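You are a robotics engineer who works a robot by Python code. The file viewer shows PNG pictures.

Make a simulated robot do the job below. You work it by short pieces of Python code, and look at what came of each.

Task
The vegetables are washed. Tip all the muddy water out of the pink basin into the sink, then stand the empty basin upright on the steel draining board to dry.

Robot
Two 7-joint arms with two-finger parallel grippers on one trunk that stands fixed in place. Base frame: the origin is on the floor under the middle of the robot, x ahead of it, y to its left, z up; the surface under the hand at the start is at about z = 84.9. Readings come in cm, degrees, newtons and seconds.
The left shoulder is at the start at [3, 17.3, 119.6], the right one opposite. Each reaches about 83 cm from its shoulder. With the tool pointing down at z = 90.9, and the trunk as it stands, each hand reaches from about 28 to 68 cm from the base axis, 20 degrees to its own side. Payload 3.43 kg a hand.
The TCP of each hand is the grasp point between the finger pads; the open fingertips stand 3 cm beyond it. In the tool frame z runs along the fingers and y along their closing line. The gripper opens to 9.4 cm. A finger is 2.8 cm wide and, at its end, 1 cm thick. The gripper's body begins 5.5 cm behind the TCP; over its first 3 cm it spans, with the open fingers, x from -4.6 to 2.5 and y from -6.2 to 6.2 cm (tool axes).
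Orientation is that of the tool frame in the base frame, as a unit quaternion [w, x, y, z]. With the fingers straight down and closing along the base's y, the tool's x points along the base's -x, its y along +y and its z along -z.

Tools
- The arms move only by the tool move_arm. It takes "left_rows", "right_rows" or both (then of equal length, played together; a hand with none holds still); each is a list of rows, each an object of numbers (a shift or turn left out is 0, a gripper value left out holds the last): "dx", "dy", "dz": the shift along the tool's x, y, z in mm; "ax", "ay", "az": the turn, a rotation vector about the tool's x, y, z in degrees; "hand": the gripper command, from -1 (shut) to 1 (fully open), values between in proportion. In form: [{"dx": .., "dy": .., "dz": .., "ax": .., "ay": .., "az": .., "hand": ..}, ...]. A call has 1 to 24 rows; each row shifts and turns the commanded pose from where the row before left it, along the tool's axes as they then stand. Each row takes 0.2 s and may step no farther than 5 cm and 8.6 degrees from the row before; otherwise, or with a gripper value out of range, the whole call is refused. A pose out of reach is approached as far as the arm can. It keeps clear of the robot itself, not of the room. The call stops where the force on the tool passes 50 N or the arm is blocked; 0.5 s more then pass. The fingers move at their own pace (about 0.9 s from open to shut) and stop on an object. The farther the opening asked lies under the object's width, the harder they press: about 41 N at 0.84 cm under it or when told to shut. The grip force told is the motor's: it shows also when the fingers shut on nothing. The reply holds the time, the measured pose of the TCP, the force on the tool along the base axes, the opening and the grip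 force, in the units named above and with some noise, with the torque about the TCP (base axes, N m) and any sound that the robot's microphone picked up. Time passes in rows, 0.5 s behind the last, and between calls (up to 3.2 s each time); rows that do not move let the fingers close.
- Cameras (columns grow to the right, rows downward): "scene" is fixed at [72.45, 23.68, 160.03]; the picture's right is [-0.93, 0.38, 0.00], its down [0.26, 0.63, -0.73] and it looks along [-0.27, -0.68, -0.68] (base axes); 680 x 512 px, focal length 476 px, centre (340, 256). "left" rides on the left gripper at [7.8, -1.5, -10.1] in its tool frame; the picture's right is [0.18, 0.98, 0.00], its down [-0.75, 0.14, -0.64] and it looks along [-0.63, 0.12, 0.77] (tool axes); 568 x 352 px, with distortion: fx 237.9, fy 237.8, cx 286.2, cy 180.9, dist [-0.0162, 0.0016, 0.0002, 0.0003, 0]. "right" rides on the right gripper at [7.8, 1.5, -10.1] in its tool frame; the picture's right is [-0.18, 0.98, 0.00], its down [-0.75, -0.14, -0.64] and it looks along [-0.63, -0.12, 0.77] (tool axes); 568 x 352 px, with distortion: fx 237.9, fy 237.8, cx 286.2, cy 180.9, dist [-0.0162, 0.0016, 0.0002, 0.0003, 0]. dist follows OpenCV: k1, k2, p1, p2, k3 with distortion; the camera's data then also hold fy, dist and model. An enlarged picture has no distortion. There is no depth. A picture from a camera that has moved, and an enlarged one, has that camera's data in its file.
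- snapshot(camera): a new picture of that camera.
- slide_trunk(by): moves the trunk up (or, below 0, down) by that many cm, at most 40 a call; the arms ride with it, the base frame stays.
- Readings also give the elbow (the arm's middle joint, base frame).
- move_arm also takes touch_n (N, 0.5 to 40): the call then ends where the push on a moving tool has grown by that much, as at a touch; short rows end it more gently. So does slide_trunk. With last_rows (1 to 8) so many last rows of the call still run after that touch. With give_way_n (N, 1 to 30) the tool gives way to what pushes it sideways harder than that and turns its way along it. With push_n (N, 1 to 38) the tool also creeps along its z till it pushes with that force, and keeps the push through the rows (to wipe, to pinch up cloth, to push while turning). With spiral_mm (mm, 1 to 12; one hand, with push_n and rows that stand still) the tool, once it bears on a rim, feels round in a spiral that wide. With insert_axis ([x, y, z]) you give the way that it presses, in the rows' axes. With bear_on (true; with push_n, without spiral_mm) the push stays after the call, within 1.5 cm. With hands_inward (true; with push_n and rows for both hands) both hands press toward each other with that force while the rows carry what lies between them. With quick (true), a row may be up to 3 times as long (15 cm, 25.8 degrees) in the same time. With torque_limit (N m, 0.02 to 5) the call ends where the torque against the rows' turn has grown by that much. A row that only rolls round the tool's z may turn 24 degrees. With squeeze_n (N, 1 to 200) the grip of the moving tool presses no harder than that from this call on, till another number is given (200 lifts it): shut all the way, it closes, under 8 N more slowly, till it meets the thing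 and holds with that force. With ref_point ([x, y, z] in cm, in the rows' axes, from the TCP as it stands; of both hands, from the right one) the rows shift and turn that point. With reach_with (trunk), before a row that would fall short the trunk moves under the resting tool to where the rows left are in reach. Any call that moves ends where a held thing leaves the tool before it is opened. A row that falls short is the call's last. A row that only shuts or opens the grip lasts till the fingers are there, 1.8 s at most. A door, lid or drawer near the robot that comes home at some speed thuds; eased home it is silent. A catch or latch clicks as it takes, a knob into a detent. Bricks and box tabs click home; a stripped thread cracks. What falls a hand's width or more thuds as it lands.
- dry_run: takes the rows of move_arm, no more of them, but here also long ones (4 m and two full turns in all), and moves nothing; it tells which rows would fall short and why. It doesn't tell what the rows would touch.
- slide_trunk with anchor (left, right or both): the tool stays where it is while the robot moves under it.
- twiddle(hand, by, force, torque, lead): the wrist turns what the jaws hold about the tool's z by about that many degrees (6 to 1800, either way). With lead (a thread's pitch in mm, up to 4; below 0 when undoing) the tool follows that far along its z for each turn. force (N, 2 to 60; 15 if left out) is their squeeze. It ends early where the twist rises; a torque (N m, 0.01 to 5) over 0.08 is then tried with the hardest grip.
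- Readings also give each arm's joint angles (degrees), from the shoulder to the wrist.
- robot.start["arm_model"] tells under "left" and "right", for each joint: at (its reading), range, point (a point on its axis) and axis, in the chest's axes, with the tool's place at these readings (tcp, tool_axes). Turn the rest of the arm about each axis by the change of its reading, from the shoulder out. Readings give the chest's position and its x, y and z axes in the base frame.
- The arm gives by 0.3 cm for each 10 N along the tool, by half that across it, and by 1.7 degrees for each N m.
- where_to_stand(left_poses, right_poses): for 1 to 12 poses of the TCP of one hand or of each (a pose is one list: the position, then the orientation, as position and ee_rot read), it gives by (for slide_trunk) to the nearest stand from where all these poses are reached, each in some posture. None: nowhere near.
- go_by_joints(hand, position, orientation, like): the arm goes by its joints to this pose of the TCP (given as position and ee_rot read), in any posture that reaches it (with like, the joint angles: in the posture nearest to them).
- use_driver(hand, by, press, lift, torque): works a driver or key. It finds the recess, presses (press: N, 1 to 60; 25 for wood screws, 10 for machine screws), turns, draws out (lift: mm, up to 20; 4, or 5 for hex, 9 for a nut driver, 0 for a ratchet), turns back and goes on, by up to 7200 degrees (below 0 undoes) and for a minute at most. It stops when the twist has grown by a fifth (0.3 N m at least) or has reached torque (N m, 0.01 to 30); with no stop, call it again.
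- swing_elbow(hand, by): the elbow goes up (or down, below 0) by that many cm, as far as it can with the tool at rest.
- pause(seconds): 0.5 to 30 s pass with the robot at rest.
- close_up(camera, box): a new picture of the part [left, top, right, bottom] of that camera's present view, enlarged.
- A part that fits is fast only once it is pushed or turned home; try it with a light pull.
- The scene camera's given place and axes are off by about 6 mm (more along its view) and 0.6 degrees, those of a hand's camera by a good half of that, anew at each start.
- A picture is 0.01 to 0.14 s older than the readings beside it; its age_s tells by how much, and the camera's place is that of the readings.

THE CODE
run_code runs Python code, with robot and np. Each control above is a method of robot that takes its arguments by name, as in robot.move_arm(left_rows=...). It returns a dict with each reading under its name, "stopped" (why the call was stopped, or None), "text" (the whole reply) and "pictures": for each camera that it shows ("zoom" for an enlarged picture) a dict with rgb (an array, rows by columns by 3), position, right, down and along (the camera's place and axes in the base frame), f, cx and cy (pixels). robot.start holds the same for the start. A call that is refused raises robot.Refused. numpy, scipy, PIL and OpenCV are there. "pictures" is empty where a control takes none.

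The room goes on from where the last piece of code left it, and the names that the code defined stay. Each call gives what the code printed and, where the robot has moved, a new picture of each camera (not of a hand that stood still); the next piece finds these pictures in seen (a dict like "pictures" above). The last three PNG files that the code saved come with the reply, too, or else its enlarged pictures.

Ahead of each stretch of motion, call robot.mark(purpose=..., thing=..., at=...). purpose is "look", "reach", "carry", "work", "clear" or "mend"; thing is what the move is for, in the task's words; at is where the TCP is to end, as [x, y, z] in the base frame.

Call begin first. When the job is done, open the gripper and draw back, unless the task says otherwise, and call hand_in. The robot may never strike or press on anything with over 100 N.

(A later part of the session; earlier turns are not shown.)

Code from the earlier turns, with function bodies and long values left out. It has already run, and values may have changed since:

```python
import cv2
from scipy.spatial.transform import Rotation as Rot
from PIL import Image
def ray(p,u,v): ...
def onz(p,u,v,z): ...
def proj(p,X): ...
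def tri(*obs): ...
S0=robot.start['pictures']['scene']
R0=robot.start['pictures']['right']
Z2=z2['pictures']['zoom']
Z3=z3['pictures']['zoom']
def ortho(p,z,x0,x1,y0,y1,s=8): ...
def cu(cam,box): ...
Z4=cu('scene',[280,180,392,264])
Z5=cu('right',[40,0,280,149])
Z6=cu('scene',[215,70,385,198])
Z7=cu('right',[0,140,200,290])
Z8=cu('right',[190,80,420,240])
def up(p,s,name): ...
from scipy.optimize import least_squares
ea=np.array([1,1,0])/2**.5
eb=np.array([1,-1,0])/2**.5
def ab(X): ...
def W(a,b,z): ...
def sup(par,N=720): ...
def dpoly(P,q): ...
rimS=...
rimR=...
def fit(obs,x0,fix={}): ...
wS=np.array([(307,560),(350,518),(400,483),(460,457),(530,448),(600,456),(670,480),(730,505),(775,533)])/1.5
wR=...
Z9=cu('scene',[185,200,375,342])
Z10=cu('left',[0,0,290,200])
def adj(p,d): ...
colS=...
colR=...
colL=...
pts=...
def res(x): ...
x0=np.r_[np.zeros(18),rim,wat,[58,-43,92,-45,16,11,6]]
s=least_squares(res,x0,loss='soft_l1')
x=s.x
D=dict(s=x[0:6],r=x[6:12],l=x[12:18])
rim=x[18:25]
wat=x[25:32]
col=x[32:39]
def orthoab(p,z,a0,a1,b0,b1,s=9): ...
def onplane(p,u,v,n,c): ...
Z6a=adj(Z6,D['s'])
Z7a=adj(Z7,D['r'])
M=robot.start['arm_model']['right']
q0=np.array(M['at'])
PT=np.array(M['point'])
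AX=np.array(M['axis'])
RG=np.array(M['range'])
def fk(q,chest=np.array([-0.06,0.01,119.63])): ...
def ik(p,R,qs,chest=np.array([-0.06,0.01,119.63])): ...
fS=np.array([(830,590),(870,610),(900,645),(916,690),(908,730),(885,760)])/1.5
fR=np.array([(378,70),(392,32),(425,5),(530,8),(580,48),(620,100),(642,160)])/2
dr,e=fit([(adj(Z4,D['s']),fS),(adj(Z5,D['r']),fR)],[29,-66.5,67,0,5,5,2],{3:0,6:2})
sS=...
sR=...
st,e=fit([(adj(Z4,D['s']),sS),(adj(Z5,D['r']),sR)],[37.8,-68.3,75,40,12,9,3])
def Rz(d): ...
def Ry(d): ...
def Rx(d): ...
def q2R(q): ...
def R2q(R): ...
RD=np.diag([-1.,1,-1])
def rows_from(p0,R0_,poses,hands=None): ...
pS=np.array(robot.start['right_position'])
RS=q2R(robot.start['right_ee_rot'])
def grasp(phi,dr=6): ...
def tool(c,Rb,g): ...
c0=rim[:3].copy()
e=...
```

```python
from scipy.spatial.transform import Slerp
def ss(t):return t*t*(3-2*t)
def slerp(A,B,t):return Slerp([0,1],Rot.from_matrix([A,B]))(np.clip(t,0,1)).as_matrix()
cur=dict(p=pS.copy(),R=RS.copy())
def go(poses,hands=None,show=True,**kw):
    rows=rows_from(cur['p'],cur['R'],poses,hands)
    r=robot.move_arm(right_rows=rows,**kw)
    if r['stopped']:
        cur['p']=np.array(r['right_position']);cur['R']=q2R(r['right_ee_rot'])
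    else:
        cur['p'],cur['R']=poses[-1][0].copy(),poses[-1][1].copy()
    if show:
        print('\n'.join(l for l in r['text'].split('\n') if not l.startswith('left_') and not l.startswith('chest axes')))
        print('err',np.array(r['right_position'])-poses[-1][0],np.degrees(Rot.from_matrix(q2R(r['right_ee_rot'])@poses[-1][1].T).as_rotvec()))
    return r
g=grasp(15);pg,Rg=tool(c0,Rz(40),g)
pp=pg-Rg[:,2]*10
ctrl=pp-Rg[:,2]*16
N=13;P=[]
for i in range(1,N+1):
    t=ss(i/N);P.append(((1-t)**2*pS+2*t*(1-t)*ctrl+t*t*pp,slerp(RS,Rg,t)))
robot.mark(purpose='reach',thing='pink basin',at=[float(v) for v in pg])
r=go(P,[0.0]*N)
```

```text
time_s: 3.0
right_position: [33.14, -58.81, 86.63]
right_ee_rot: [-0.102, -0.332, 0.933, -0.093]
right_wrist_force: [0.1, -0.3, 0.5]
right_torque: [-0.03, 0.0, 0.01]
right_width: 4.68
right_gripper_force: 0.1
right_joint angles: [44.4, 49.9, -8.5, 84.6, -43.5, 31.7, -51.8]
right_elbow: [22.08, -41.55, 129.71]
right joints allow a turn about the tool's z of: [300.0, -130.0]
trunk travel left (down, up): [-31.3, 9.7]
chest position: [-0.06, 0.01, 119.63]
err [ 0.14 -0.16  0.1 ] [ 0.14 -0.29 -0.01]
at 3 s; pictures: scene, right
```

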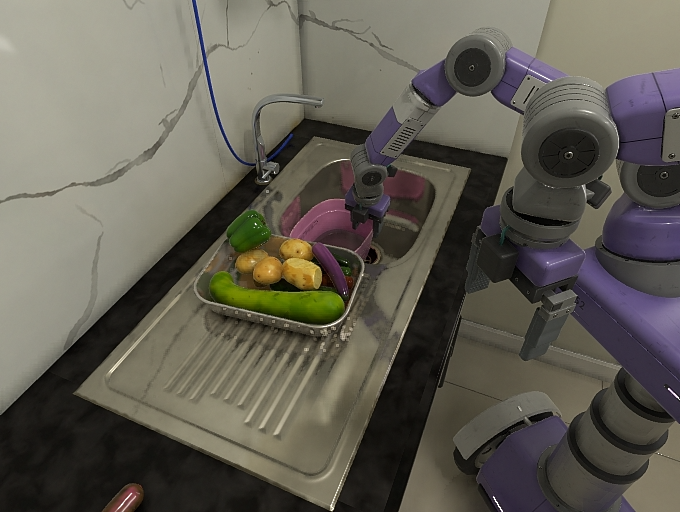

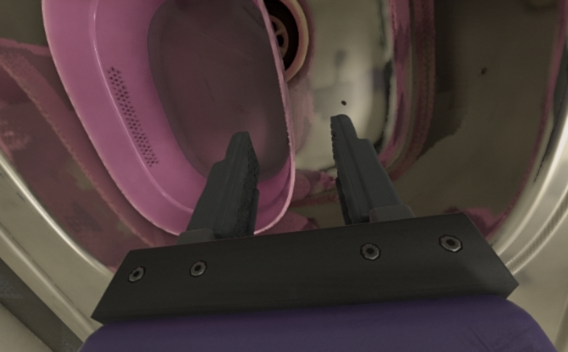

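```python
def overlay(p,curves,name,s=2,pts=[]):
    im=cv2.resize(p['rgb'],None,fx=s,fy=s,interpolation=cv2.INTER_CUBIC)
    for C,c in curves:
        C=C[(C-p['position'])@p['along']>2]
        for u,v in proj(p,C)*s:
            if abs(u)<5000 and abs(v)<5000:cv2.circle(im,(int(u),int(v)),1,c,-1)
    for X in pts:
        u,v=proj(p,X)[0]*s;cv2.circle(im,(int(u),int(v)),5,(255,255,0),1)
    Image.fromarray(im).save(name)
R1=seen['right']
overlay(R1,[(sup(rim,200),(0,255,0)),(sup(wat,200),(0,255,255)),(sup(st,200),(255,255,255))],'a.png',pts=[pg])
Z11=cu('right',[190,0,400,240]);up(Z11,2,'b.png')
```

```text
at 3 s; pictures: a.png, b.png
```

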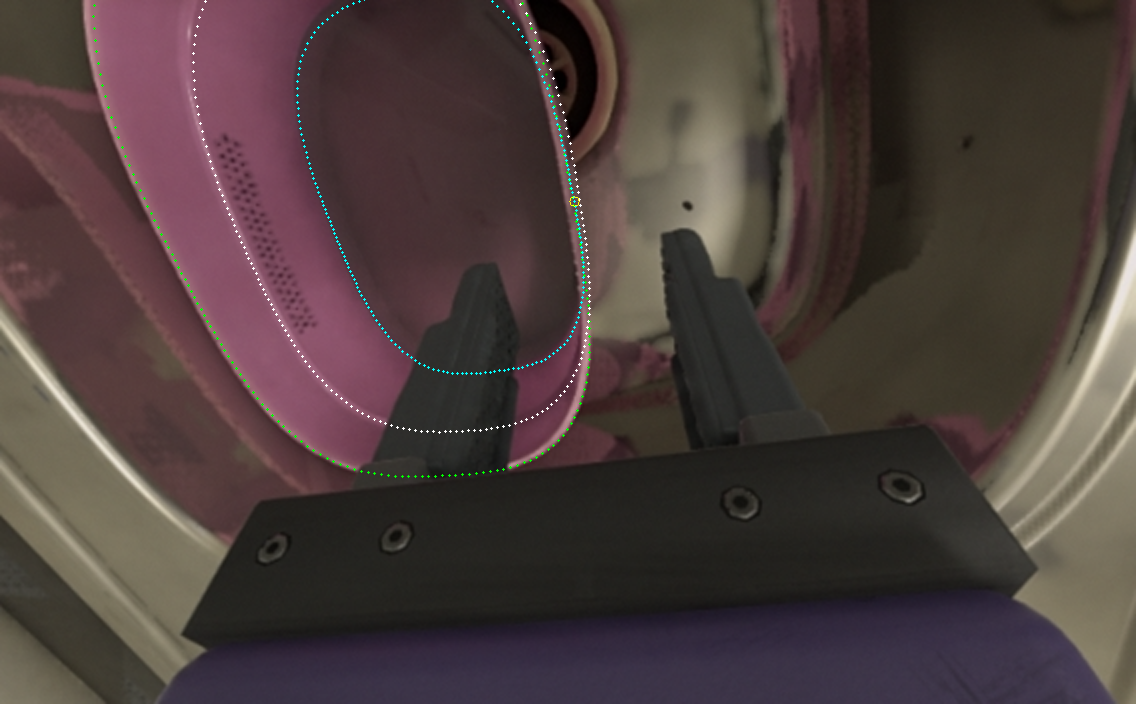

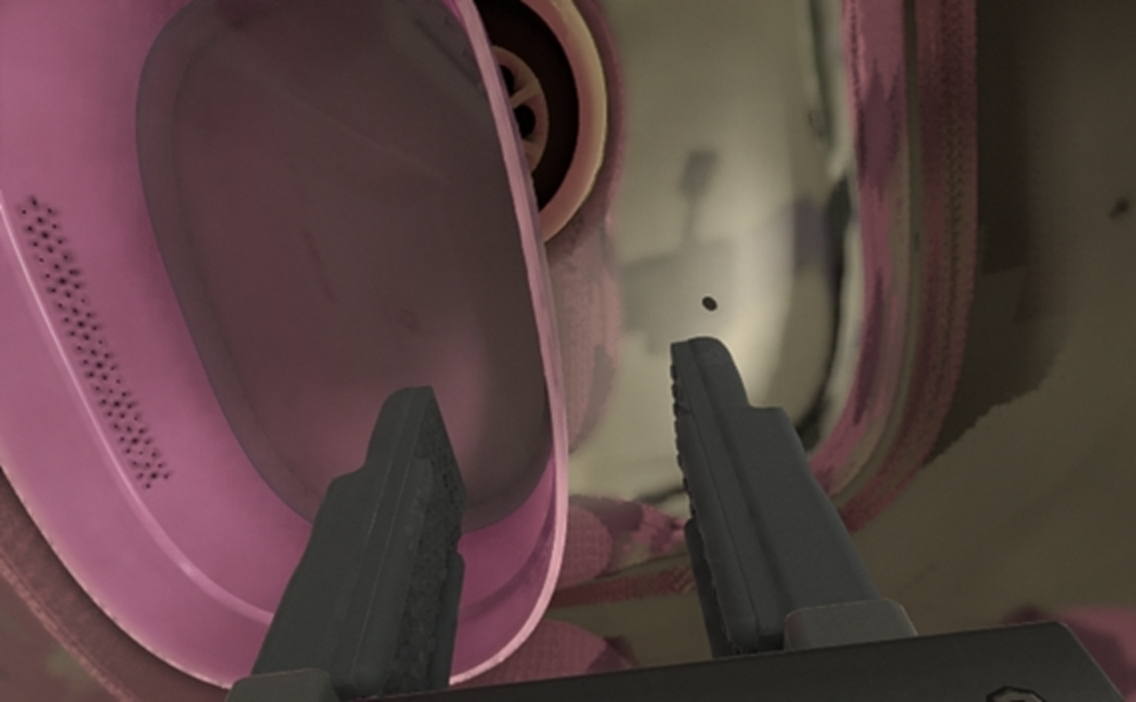

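```python
g=(np.array([0,9.4,-2.0]),g[1]);pg,Rg=tool(c0,Rz(40),g)
N=7;p0=cur['p'].copy()
P=[(p0+(pg-p0)*ss(i/N),Rg) for i in range(1,N+1)]+[(pg,Rg)]
r=go(P,[None]*N+[-1])
```

```text
time_s: 5.8
right_position: [31.8, -61.43, 77.04]
right_ee_rot: [-0.097, -0.327, 0.935, -0.102]
right_wrist_force: [-0.4, -2.0, 0.9]
right_torque: [-0.4, -0.7, -0.45]
right_width: 0.85
right_gripper_force: 41.0
right_joint angles: [50.1, 65.3, -8.6, 70.2, -43.4, 27.4, -53.3]
right_elbow: [22.38, -43.31, 120.76]
right joints allow a turn about the tool's z of: [290.0, -130.0]
trunk travel left (down, up): [-31.3, 9.7]
chest position: [-0.09, 0.01, 119.63]
err [ 0.07 -0.27  0.11] [-0.67 -1.24 -0.46]
at 6 s; pictures: scene, right
```

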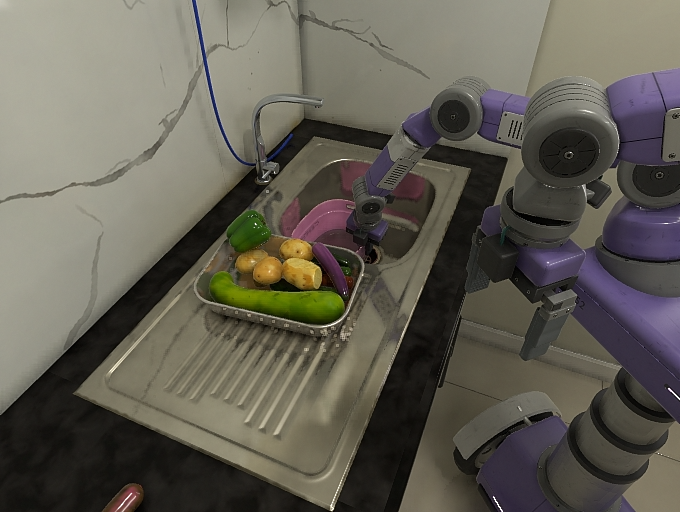

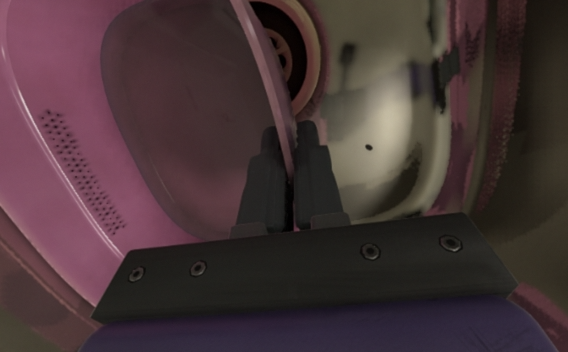

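```python
R2=seen['right'];rG=r
p1=W(-22.5,60,84)
robot.mark(purpose='carry',thing='pink basin',at=[float(v) for v in p1])
N=9;p0=cur['p'].copy();ctrl=p0+np.array([0,0,5.]);Rl=Rz(40)@Rx(-3)@g[1]
P=[]
for i in range(1,N+1):
    t=ss(i/N);P.append(((1-t)**2*p0+2*t*(1-t)*ctrl+t*t*p1,slerp(Rg,Rl,min(1,t*2))))
r=go(P)
```

```text
time_s: 8.2
right_position: [26.5, -58.31, 84.04]
right_ee_rot: [-0.096, -0.328, 0.932, -0.117]
right_wrist_force: [0.6, 0.9, -6.6]
right_torque: [0.51, 0.35, 0.02]
right_width: 0.86
right_gripper_force: 40.8
right_joint angles: [41.2, 49.3, -21.1, 97.4, -49.4, 14.3, -43.3]
right_elbow: [22.15, -41.4, 130.36]
right joints allow a turn about the tool's z of: [320.0, -140.0]
trunk travel left (down, up): [-31.3, 9.7]
chest position: [-0.01, -0.02, 119.63]
err [-0.02  0.03  0.04] [ 0.04  0.06 -0.05]
at 8 s; pictures: scene, right
```

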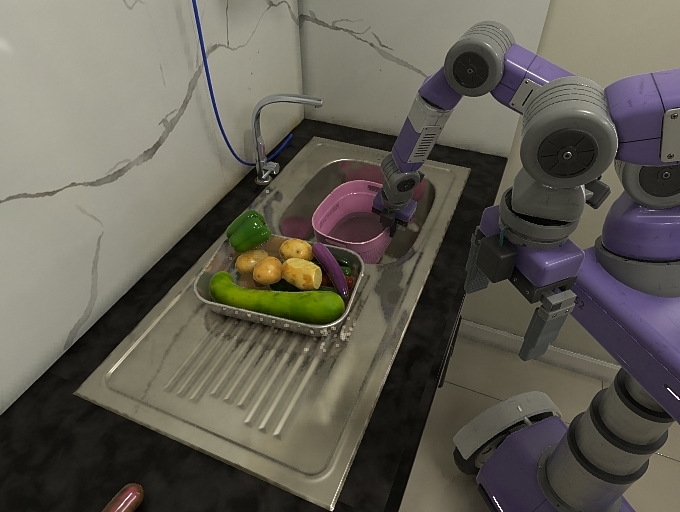

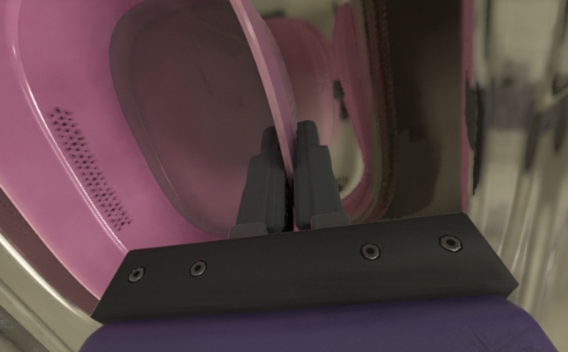

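```python
R3=seen['right'];rL=r
Z12=cu('scene',[300,165,440,270])
def basin_pts(c,Rb,N=120):
    L=[sup([0,0,z,0,A,B,2.93],N) for z,A,B in((0,12.85,9.8),(-3.6,12.5,9.5),(-9.8,11.65,8.4),(-11.9,11.2,8.0))]
    return [l@Rb.T+c for l in L]
def basin_of(p,R,g):
    Rb=R@g[1].T;return p-Rb@g[0],Rb
pm=np.array(r['right_position']);Rm=q2R(r['right_ee_rot'])
g2=(g[0],Rx(-3)@g[1])
c,Rb=basin_of(pm,Rm,g2);B=basin_pts(c,Rb)
overlay(adj(Z12,D['s']),[(B[0],(0,255,0)),(B[3],(0,255,255))],'a.png',s=1.5)
overlay(R3,[(B[0],(0,255,0)),(sup([0,0,-3.6,0,12.27,9.36,2.71],200)@Rb.T+c,(0,255,255))],'b.png')
```

```text
at 8 s; pictures: a.png, b.png
```

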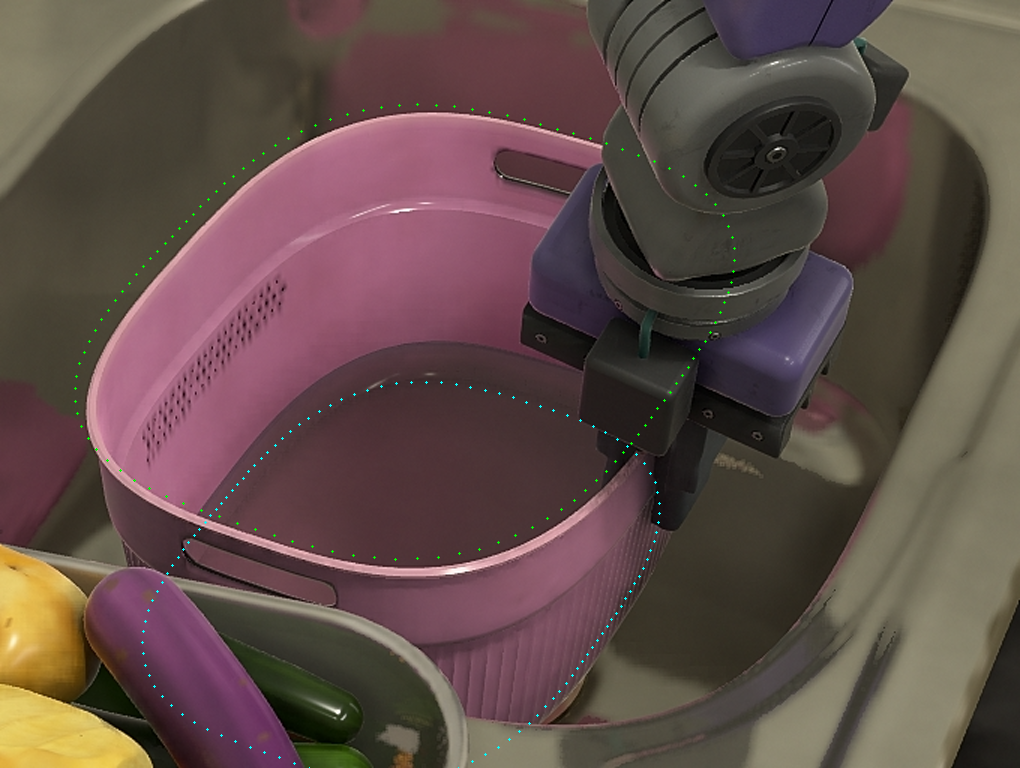

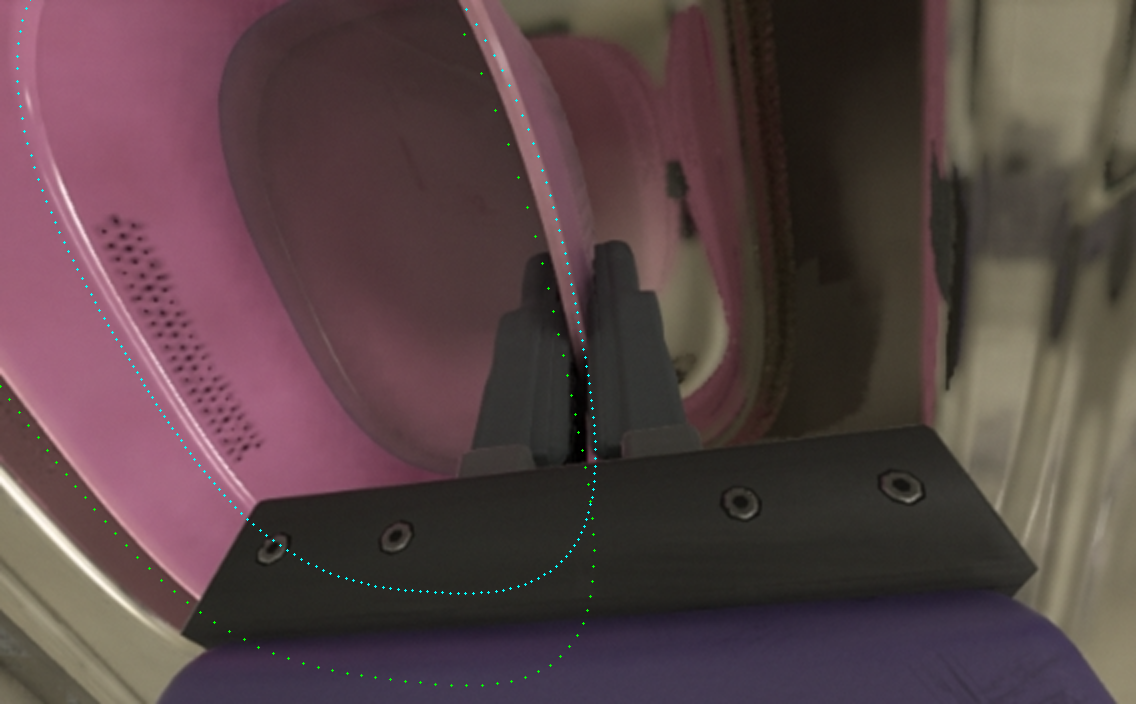

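```python
from scipy.interpolate import PchipInterpolator as PC
g2=(np.array([0,9.35,-1.9]),Rx(-4)@g[1])
def sd_sink(P):
    a=P@ea;b=P@eb;z=P[:,2];rr=10
    qa=np.abs(a+26.3)-(20-rr);qb=np.abs(b-69.5)-(17.2-rr)
    ins=-(np.hypot(np.maximum(qa,0),np.maximum(qb,0))+np.minimum(np.maximum(qa,qb),0)-rr)-np.clip((85.2-z)/18,0,1)*2
    h=z-85.2
    d=np.where(ins>0,np.where(h>0,np.hypot(ins,h),ins),np.where(h>0,h,np.maximum(h,ins)))
    return np.minimum(d,z-67.2)
tap=np.array([W(-26.8,98.5,z) for z in np.arange(85,106)]+[W(-26.8,b,z) for b,z in zip(np.linspace(98,80,19),np.r_[106,107.5,108.5,109.2,np.linspace(109.7,111,15)])])
def sd_tap(P):return np.linalg.norm(P[:,None]-tap[None],axis=2).min(1)-1.6
colP=np.vstack([sup(col,120),sup(np.r_[col[:2],87.5,col[3],col[4]-1,col[5]-1,col[6]],120)]+[[W(a,b,94.5)] for a in np.arange(0,13,2) for b in np.arange(64,84,2)]+[[W(a,b,99)] for a in np.arange(-4,7,2) for b in np.arange(79,91,2)]+[[W(a,b,92.5)] for a in np.arange(12,18,2) for b in np.arange(60,86,2)])
def sd_col(P):return np.linalg.norm(P[:,None]-colP[None],axis=2).min(1)
HP=np.array([[x,y,z,0] for x in(-4.6,2.5) for y in(-6.2,6.2) for z in(-5.5,-12)]+[[8.6,1.6,-11,3.5],[0,0,-20.5,6],[0,0,-15,5],[0,0,2,2]])
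def clear(p,R,gg=None):
    c,Rb=basin_of(p,R,gg or g2);B=np.vstack(basin_pts(c,Rb));H=HP[:,:3]@R.T+p
    return np.array([sd_sink(B).min(),sd_tap(B).min(),sd_col(B).min(),(sd_sink(H)-HP[:,3]).min(),(sd_col(H)-HP[:,3]).min()]),ab(c+Rb@[-12.85,0,0])
K=np.array([[0,-22.5,60,84,40],[30,-21.5,60,86,42],[60,-21,59.5,89.5,44],[85,-22,58.3,95.3,45],[112,-23.5,56,101.5,45]])
fK=PC(K[:,0],K[:,1:])
def pour(th):
    a,b,z,yaw=fK(th);return W(a,b,z),Rz(yaw)@Ry(-th)@g2[1]
for th in (0,15,30,45,60,70,80,90,100,112):print(th,*clear(*pour(th)))
print(robot.dry_run(right_rows=rows_from(cur['p'],cur['R'],[pour(t) for t in np.linspace(5,112,24)]))['text'])
# capacity against tilt
gx,gy,gz=np.meshgrid(np.arange(-13,13,.25),np.arange(-10,10,.25),np.arange(-11.5,0,.25),indexing='ij')
A_=12.55+gz*0.122;B_=9.5+gz*0.144;m=(np.abs(gx/A_)**2.93+np.abs(gy/B_)**2.93)<1
print('water ml',(m&(gz<-9.8)).sum()/64)
for th in (45,50,55,60,65,70,75,80):
    s_,c_=np.sin(np.radians(th)),np.cos(np.radians(th));print(th,(m&(gx*s_+gz*c_<-12.55*s_)).sum()/64)
```

```text
0 [ 4.11 17.98  8.72  2.27 13.12] [-36.12  68.19  85.9 ]
15 [ 2.03 18.01  7.76  4.03 15.07] [-35.45  68.43  83.35]
30 [ 0.7  18.    6.65  4.47 16.62] [-34.05  68.71  81.22]
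45 [ 2.22 17.15  4.19  4.4  16.11] [-31.91  68.84  79.74]
60 [ 4.8  13.45  5.32  3.07 15.15] [-29.23  68.71  79.32]
70 [ 5.89 10.54  6.88  2.69 15.09] [-27.5   68.43  80.13]
80 [ 6.27  7.6   7.7   2.68 15.76] [-25.86  67.95  81.76]
90 [ 5.94  5.53  9.04  2.58 16.88] [-24.14  67.32  83.6 ]
100 [ 6.33  4.65  8.07  2.62 18.42] [-22.42  66.51  85.77]
112 [ 8.1   4.96  8.43  3.1  20.76] [-20.45  65.35  88.87]
every row is in reach
water ml 549.921875
45 757.359375
50 600.828125
55 460.859375
60 339.125
65 235.671875
70 148.53125
75 76.96875
80 20.40625
at 8 s; pictures: scene
```

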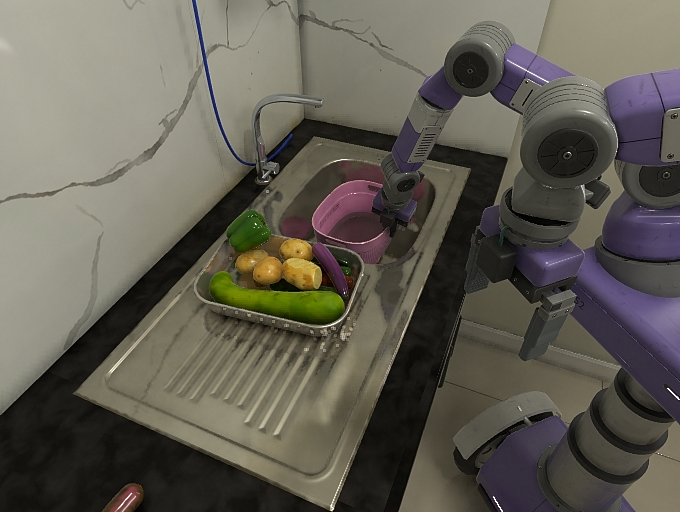

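```python
K=np.array([[0,-22.5,60,84,40],[30,-24.5,60,86.5,42],[60,-22.5,59.5,90,44],[85,-23,58.3,96,45],[112,-24.5,56,102,45]])
fK=PC(K[:,0],K[:,1:])
cl=np.array([clear(*pour(t))[0] for t in np.linspace(0,112,40)]);print(cl.min(0))
assert cl.min()>2
ths=PC([0,2,9,14,24],[0,5,38,53,72])(np.arange(1,25))
robot.mark(purpose='work',thing='muddy water out of the pink basin into the sink',at=[float(v) for v in pour(112)[0]])
r=go([pour(t) for t in ths])
```

```text
[ 3.41  4.31  5.57  2.27 13.12]
time_s: 13.5
right_position: [25.83, -57.71, 92.69]
right_ee_rot: [0.464, -0.279, 0.832, 0.117]
right_wrist_force: [0.5, 0.1, -2.3]
right_torque: [0.1, 0.28, 0.0]
right_width: 0.82
right_gripper_force: 41.1
right_joint angles: [114.5, 70.1, 66.1, 77.6, -12.8, 59.2, -113.4]
right_elbow: [-6.88, -48.32, 118.89]
right joints allow a turn about the tool's z of: [330.0, -80.0]
trunk travel left (down, up): [-31.3, 9.7]
chest position: [-0.04, -0.01, 119.63]
err [0.1  0.05 0.05] [-0.57 -0.25 -0.05]
at 14 s; pictures: scene, right
```

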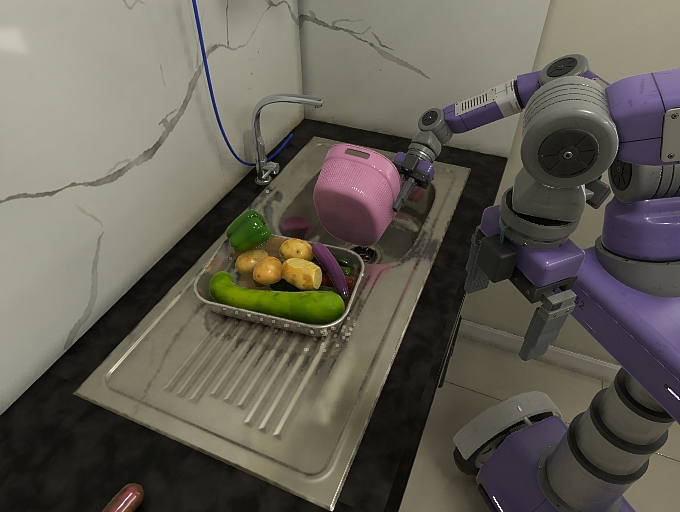

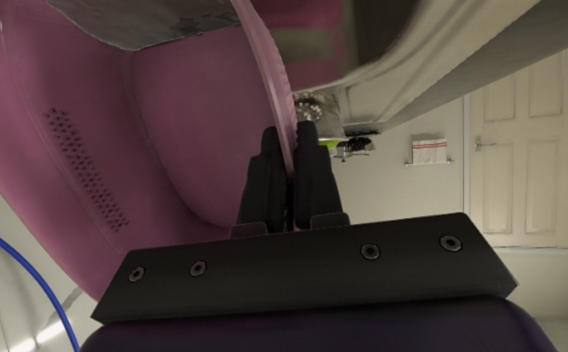

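```python
ths=PC([0,2,7,12,15],[72,75,86,105,112])(np.arange(1,16))
P=[pour(t) for t in ths]+[pour(112)]*8
r=go(P)
```

```text
time_s: 21.6
right_position: [22.27, -57.08, 102.1]
right_ee_rot: [0.705, -0.183, 0.639, 0.248]
right_wrist_force: [-0.3, 0.8, -1.0]
right_mean force: [0.0, -0.09, -1.62]
right_torque: [0.01, 0.15, 0.03]
right_width: 0.81
right_gripper_force: 40.7
right_joint angles: [119.0, 82.6, 76.3, 68.5, 7.4, 87.2, -112.5]
right_elbow: [-9.65, -46.47, 112.36]
right joints allow a turn about the tool's z of: [320.0, -90.0]
trunk travel left (down, up): [-31.3, 9.7]
chest position: [-0.05, 0.0, 119.63]
err [-0.   -0.16  0.1 ] [-0.28 -0.22  0.04]
at 22 s; pictures: scene, right
```

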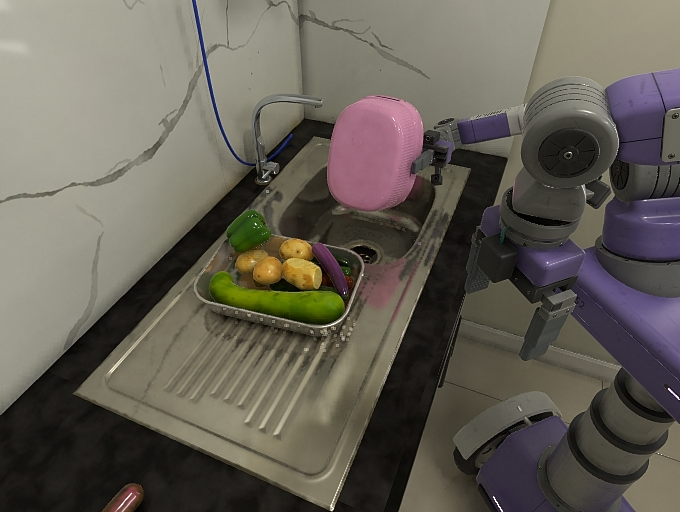

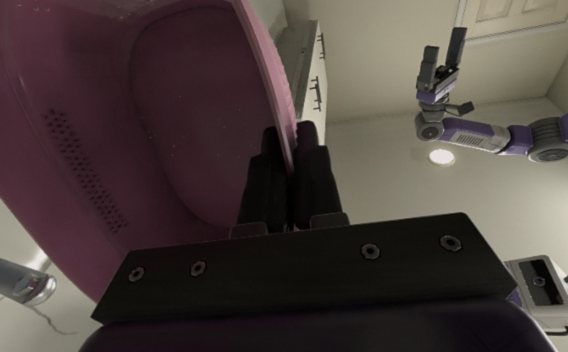

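```python
R4=seen['right']
X,e=tri((Z6a,432,130),(R4,42,289));print('spout',ab(X),e)
Z13=cu('scene',[270,130,470,280]);Z14=cu('right',[0,0,320,200])
Kc=np.array([
[0,-24.5,56,102,45,112],
[5,-22,55,104,46,82],
[10,-17,54.5,107,54,46],
[15,-10,55,110,70,15],
[20,0,57.5,111,95,0],
[25,13,63,110,122,0],
[30,22,68,106,135,0],
[34,22.7,68.5,100.5,135,0]])
fC=PC(Kc[:,0],Kc[:,1:])
def carry(s):
    a,b,z,yaw,th=fC(s);return W(a,b,z),Rz(yaw)@Ry(-th)@g2[1]
for s_ in range(0,35,2):print(s_,clear(*carry(s_))[0])
print(robot.dry_run(right_rows=rows_from(cur['p'],cur['R'],[carry(t) for t in np.linspace(1.5,34,23)]+[(W(22.7,68.5,94),carry(34)[1])]))['text'])
```

```text
spout [-29.48  80.85 109.78] [0.07, 0.07]
0 [ 8.46  4.6   9.54  3.6  21.85]
2 [ 8.47  4.57  9.45  6.33 21.48]
4 [ 9.06  5.15 10.05  9.71 20.97]
6 [ 9.18  6.75 10.37 13.72 20.43]
8 [ 9.1   9.01  9.53 17.32 19.81]
10 [ 9.79 10.18  9.04 18.24 19.23]
12 [11.51 10.07  7.26 19.36 18.49]
14 [12.71 10.69  6.09 20.46 17.49]
16 [13.51 13.82  5.52 21.13 16.15]
18 [14.96 18.18  5.62 21.66 14.71]
20 [15.8  23.04  4.95 21.9  13.74]
22 [15.6  28.91  5.91 21.7  12.95]
24 [15.11 35.23  5.84 21.21 12.01]
26 [14.34 40.35  6.46 20.44 11.62]
28 [12.79 45.06  7.35 18.89 12.07]
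30 [10.8  47.56  6.47 16.9  11.23]
32 [ 8.35 48.23  4.79 14.45  9.46]
34 [ 5.3  48.83  3.68 11.4   6.82]
every row is in reach
at 22 s; pictures: scene, 029_zoom.png, 030_zoom.png
```

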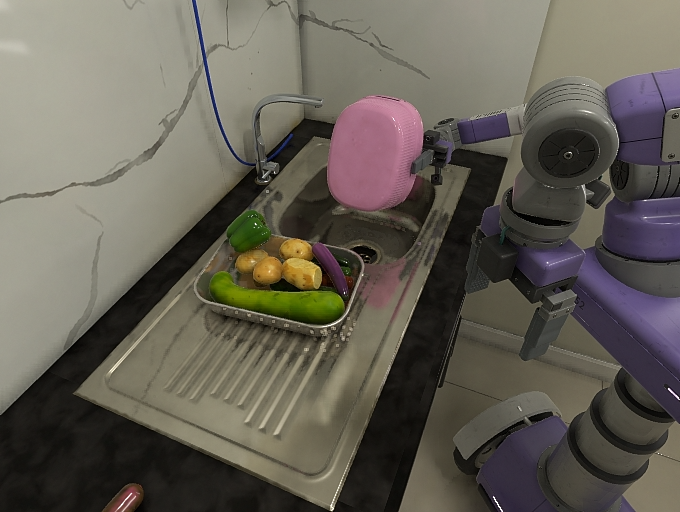

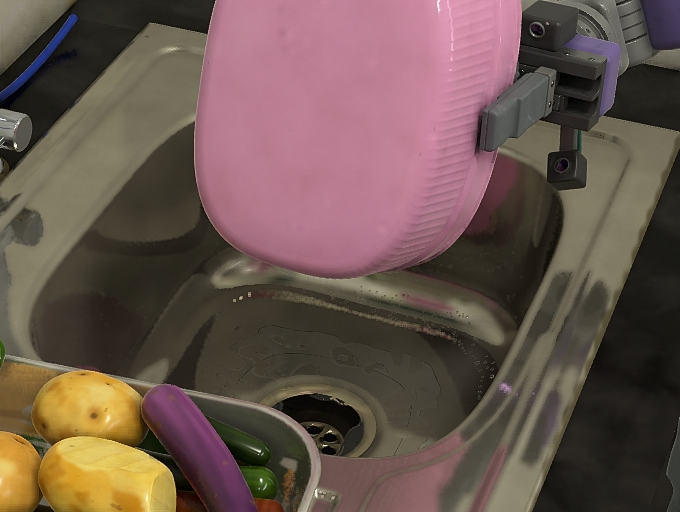

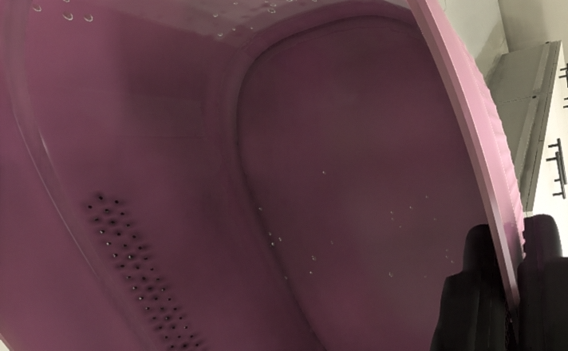

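```python
S=np.linspace(0,34,341);PP=[carry(t) for t in S]
ds=[max(np.degrees(Rot.from_matrix(a[1].T@b[1]).magnitude())/8.4,np.linalg.norm(a[0]-b[0])/4.2) for a,b in zip(PP[:-1],PP[1:])]
L=np.r_[0,np.cumsum(ds)];print(L[-1])
w=np.ones(24);w[0]=.5;w[1]=.85;w[-1]=.35;w[-2]=.7;print(w.sum())
robot.mark(purpose='carry',thing='empty pink basin to the steel draining board',at=[float(v) for v in W(22.7,68.5,95)])
if L[-1]<=w.sum():
    r=go([carry(np.interp(l,L,S)) for l in np.cumsum(w)/w.sum()*L[-1]])
else: print('too long')
```

```text
23.162882232363323
22.4
too long
at 22 s; pictures: none, as the robot has not moved
```

```python
r=go([carry(np.interp(l,L,S)) for l in np.cumsum(w)])
print(ab(cur['p']))
```

```text
time_s: 26.8
right_position: [64.44, -32.24, 103.79]
right_ee_rot: [-0.028, 0.908, -0.389, 0.155]
right_wrist_force: [0.1, 1.1, -1.9]
right_torque: [-0.1, 0.09, -0.02]
right_width: 0.81
right_gripper_force: 41.1
right_joint angles: [35.1, 62.4, 53.3, 61.1, -76.2, 64.9, -115.7]
right_elbow: [28.42, -35.45, 126.53]
right joints allow a turn about the tool's z of: [340.0, -50.0]
trunk travel left (down, up): [-31.3, 9.7]
chest position: [-0.04, 0.0, 119.59]
err [0.21 0.19 0.1 ] [-0.29 -0.1  -0.1 ]
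[ 22.49  68.34 103.69]
at 27 s; pictures: scene, right
```

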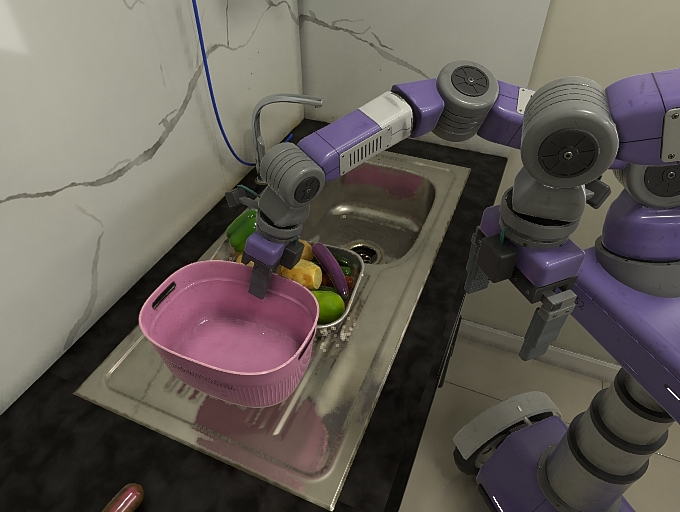

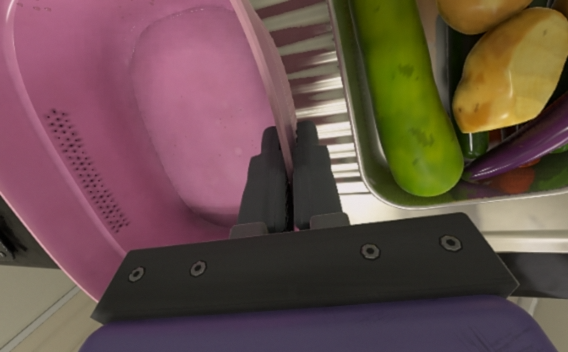

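```python
R5=seen['right'];rC=r
Z15=cu('scene',[120,245,350,418]);Z16=cu('right',[0,0,400,250])
pm=np.array(r['right_position']);Rm=q2R(r['right_ee_rot'])
c,Rb=basin_of(pm,Rm,g2);B=basin_pts(c,Rb)
overlay(adj(Z15,D['s']),[(B[0],(0,255,0)),(B[3],(0,255,255))],'a.png',s=1.5)
overlay(R5,[(B[0],(0,255,0)),(sup([0,0,-3.6,0,12.27,9.36,2.71],200)@Rb.T+c,(0,255,255)),(sup(col,200),(255,0,0))],'b.png')
up(Z16,2,'c.png')
```

```text
at 27 s; pictures: a.png, b.png, c.png
```

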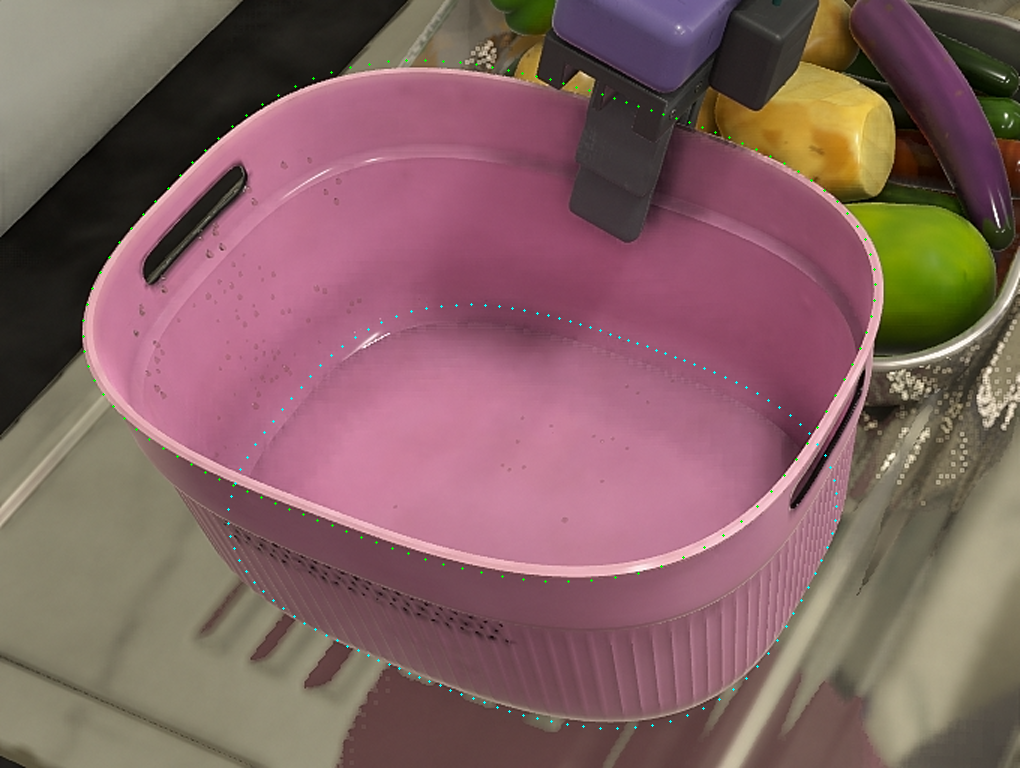

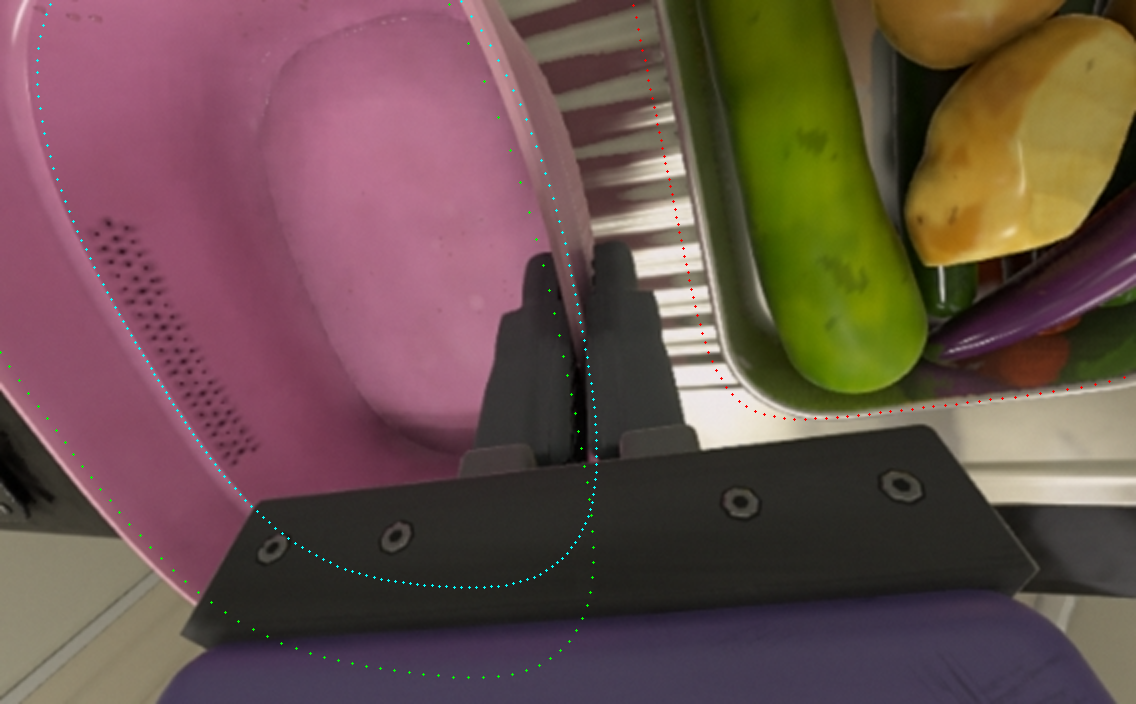

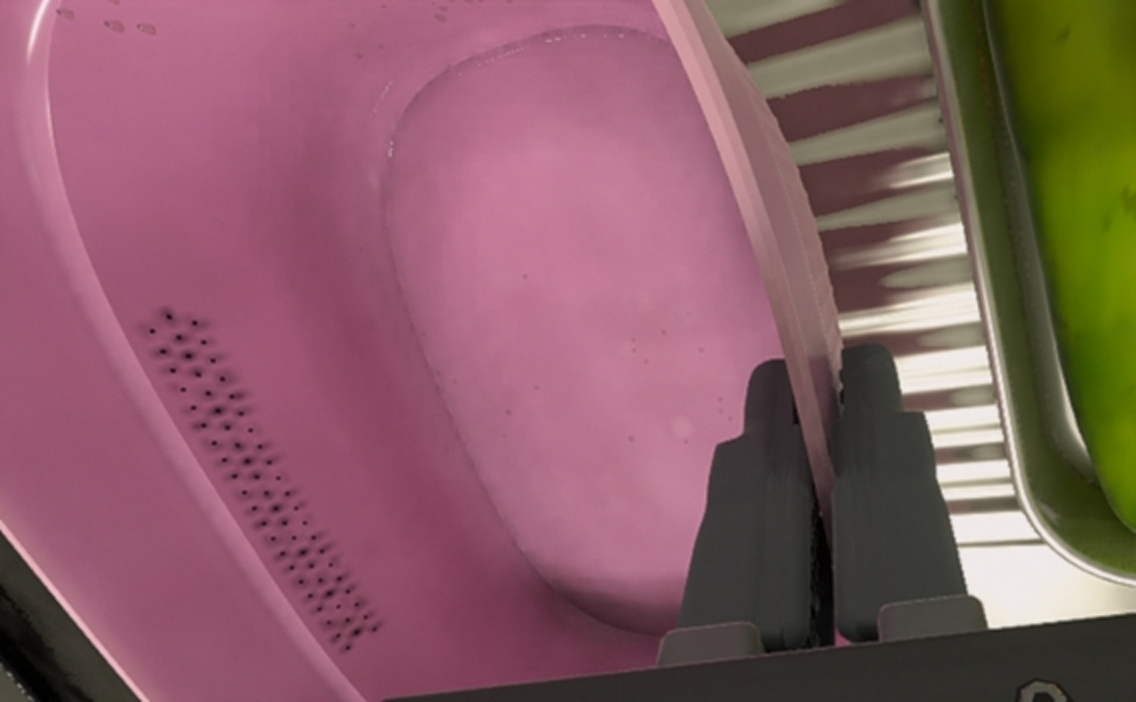

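```python
g3=(g2[0],Rx(-2.5)@g[1])
Rp=Rz(135)@g3[1];p0=cur['p'].copy();R0_=cur['R'].copy();p1=W(22.4,68.5,96.6)
N=6
P=[(p0+(p1-p0)*ss(i/N),slerp(R0_,Rp,ss(i/N))) for i in range(1,N+1)]
P+=[(W(22.4,68.5,z),Rp) for z in np.arange(96.35,93.8,-0.25)]
r=go(P,touch_n=3)
```

```text
time_s: 32.0
right_position: [64.36, -32.71, 94.96]
right_ee_rot: [-0.019, 0.91, -0.387, 0.149]
right_wrist_force: [0.3, 0.0, -1.2]
right_torque: [-0.07, 0.1, -0.04]
right_width: 0.81
right_gripper_force: 41.3
right_joint angles: [35.9, 70.4, 48.9, 59.8, -81.0, 58.3, -114.0]
right_elbow: [29.77, -35.51, 122.04]
right joints allow a turn about the tool's z of: [290.0, -50.0]
trunk travel left (down, up): [-31.3, 9.7]
chest position: [-0.06, 0.01, 119.62]
stopped in row 15 (right hand): the force on the tool changed by as much as was asked; the commanded pose now lies on the row's line, as far along as the tool got
err [ 0.08 -0.11  1.11] [ 0.06 -0.1   0.06]
at 32 s; pictures: scene, right
```

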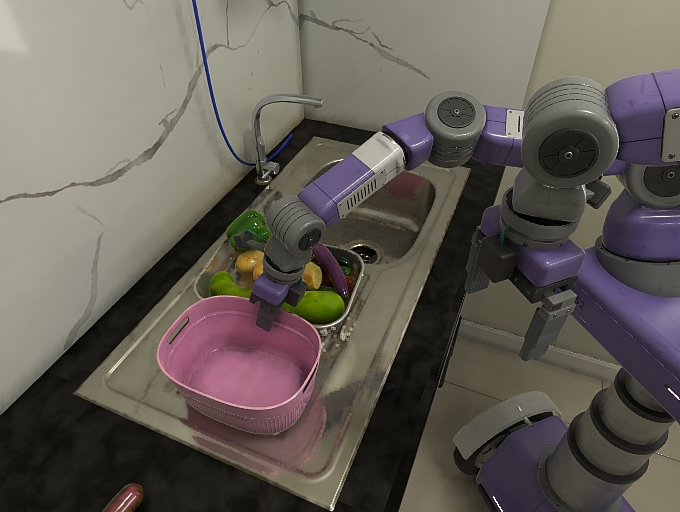

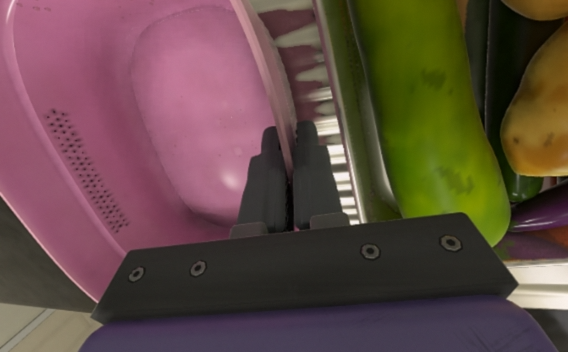

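```python
cur['R']=Rp.copy();p0=cur['p'].copy()
pe=W(12,57,113)
robot.mark(purpose='clear',thing='pink basin',at=[float(v) for v in pe])
c1=p0-Rp[:,2]*11;c2=p0-Rp[:,2]*18
N=12;P=[(p0,Rp)]
for i in range(1,N+1):
    t=ss(i/N);P.append(((1-t)**3*p0+3*t*(1-t)**2*c1+3*t*t*(1-t)*c2+t**3*pe,Rp))
r=go(P,[-0.3]+[None]*5+[1]*7)
```

```text
time_s: 35.6
right_position: [48.66, -31.6, 113.01]
right_ee_rot: [-0.02, 0.909, -0.388, 0.15]
right_wrist_force: [0.5, -0.8, -0.7]
right_torque: [-0.01, -0.01, -0.02]
right_width: 9.34
right_gripper_force: 0.1
right_joint angles: [58.8, 32.4, 65.1, 104.2, -65.7, 59.4, -103.4]
right_elbow: [15.38, -39.7, 139.53]
right joints allow a turn about the tool's z of: [290.0, -70.0]
trunk travel left (down, up): [-31.3, 9.7]
chest position: [-0.06, 0.01, 119.61]
err [-0.13  0.22  0.01] [ 0.14 -0.27 -0.08]
at 36 s; pictures: scene, right
```

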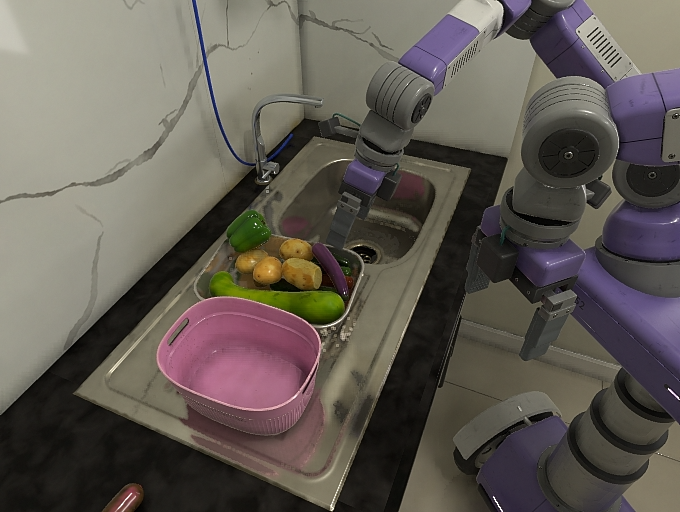

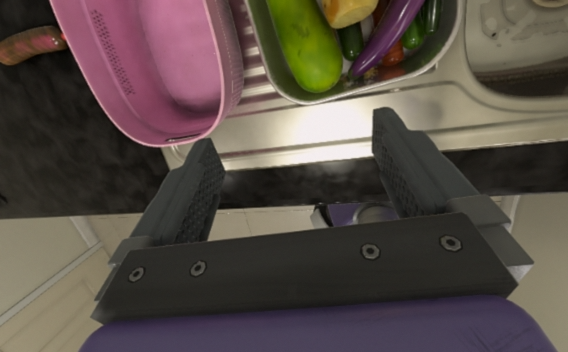

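```python
Za=cu('scene',[110,200,430,470]);Zb=cu('scene',[240,110,520,320])
B=basin_pts(W(31.8,68.6,96.8),Rz(135))
overlay(adj(Za,D['s']),[(B[0],(0,255,0))],'a.png',s=1.5);up(Zb,1.5,'b.png')
d=np.abs(seen['scene']['rgb'].astype(int)-S0['rgb'].astype(int)).clip(0,85)*3
Image.fromarray(d.astype(np.uint8)).save('c.png')
```

```text
at 36 s; pictures: a.png, b.png, c.png
```

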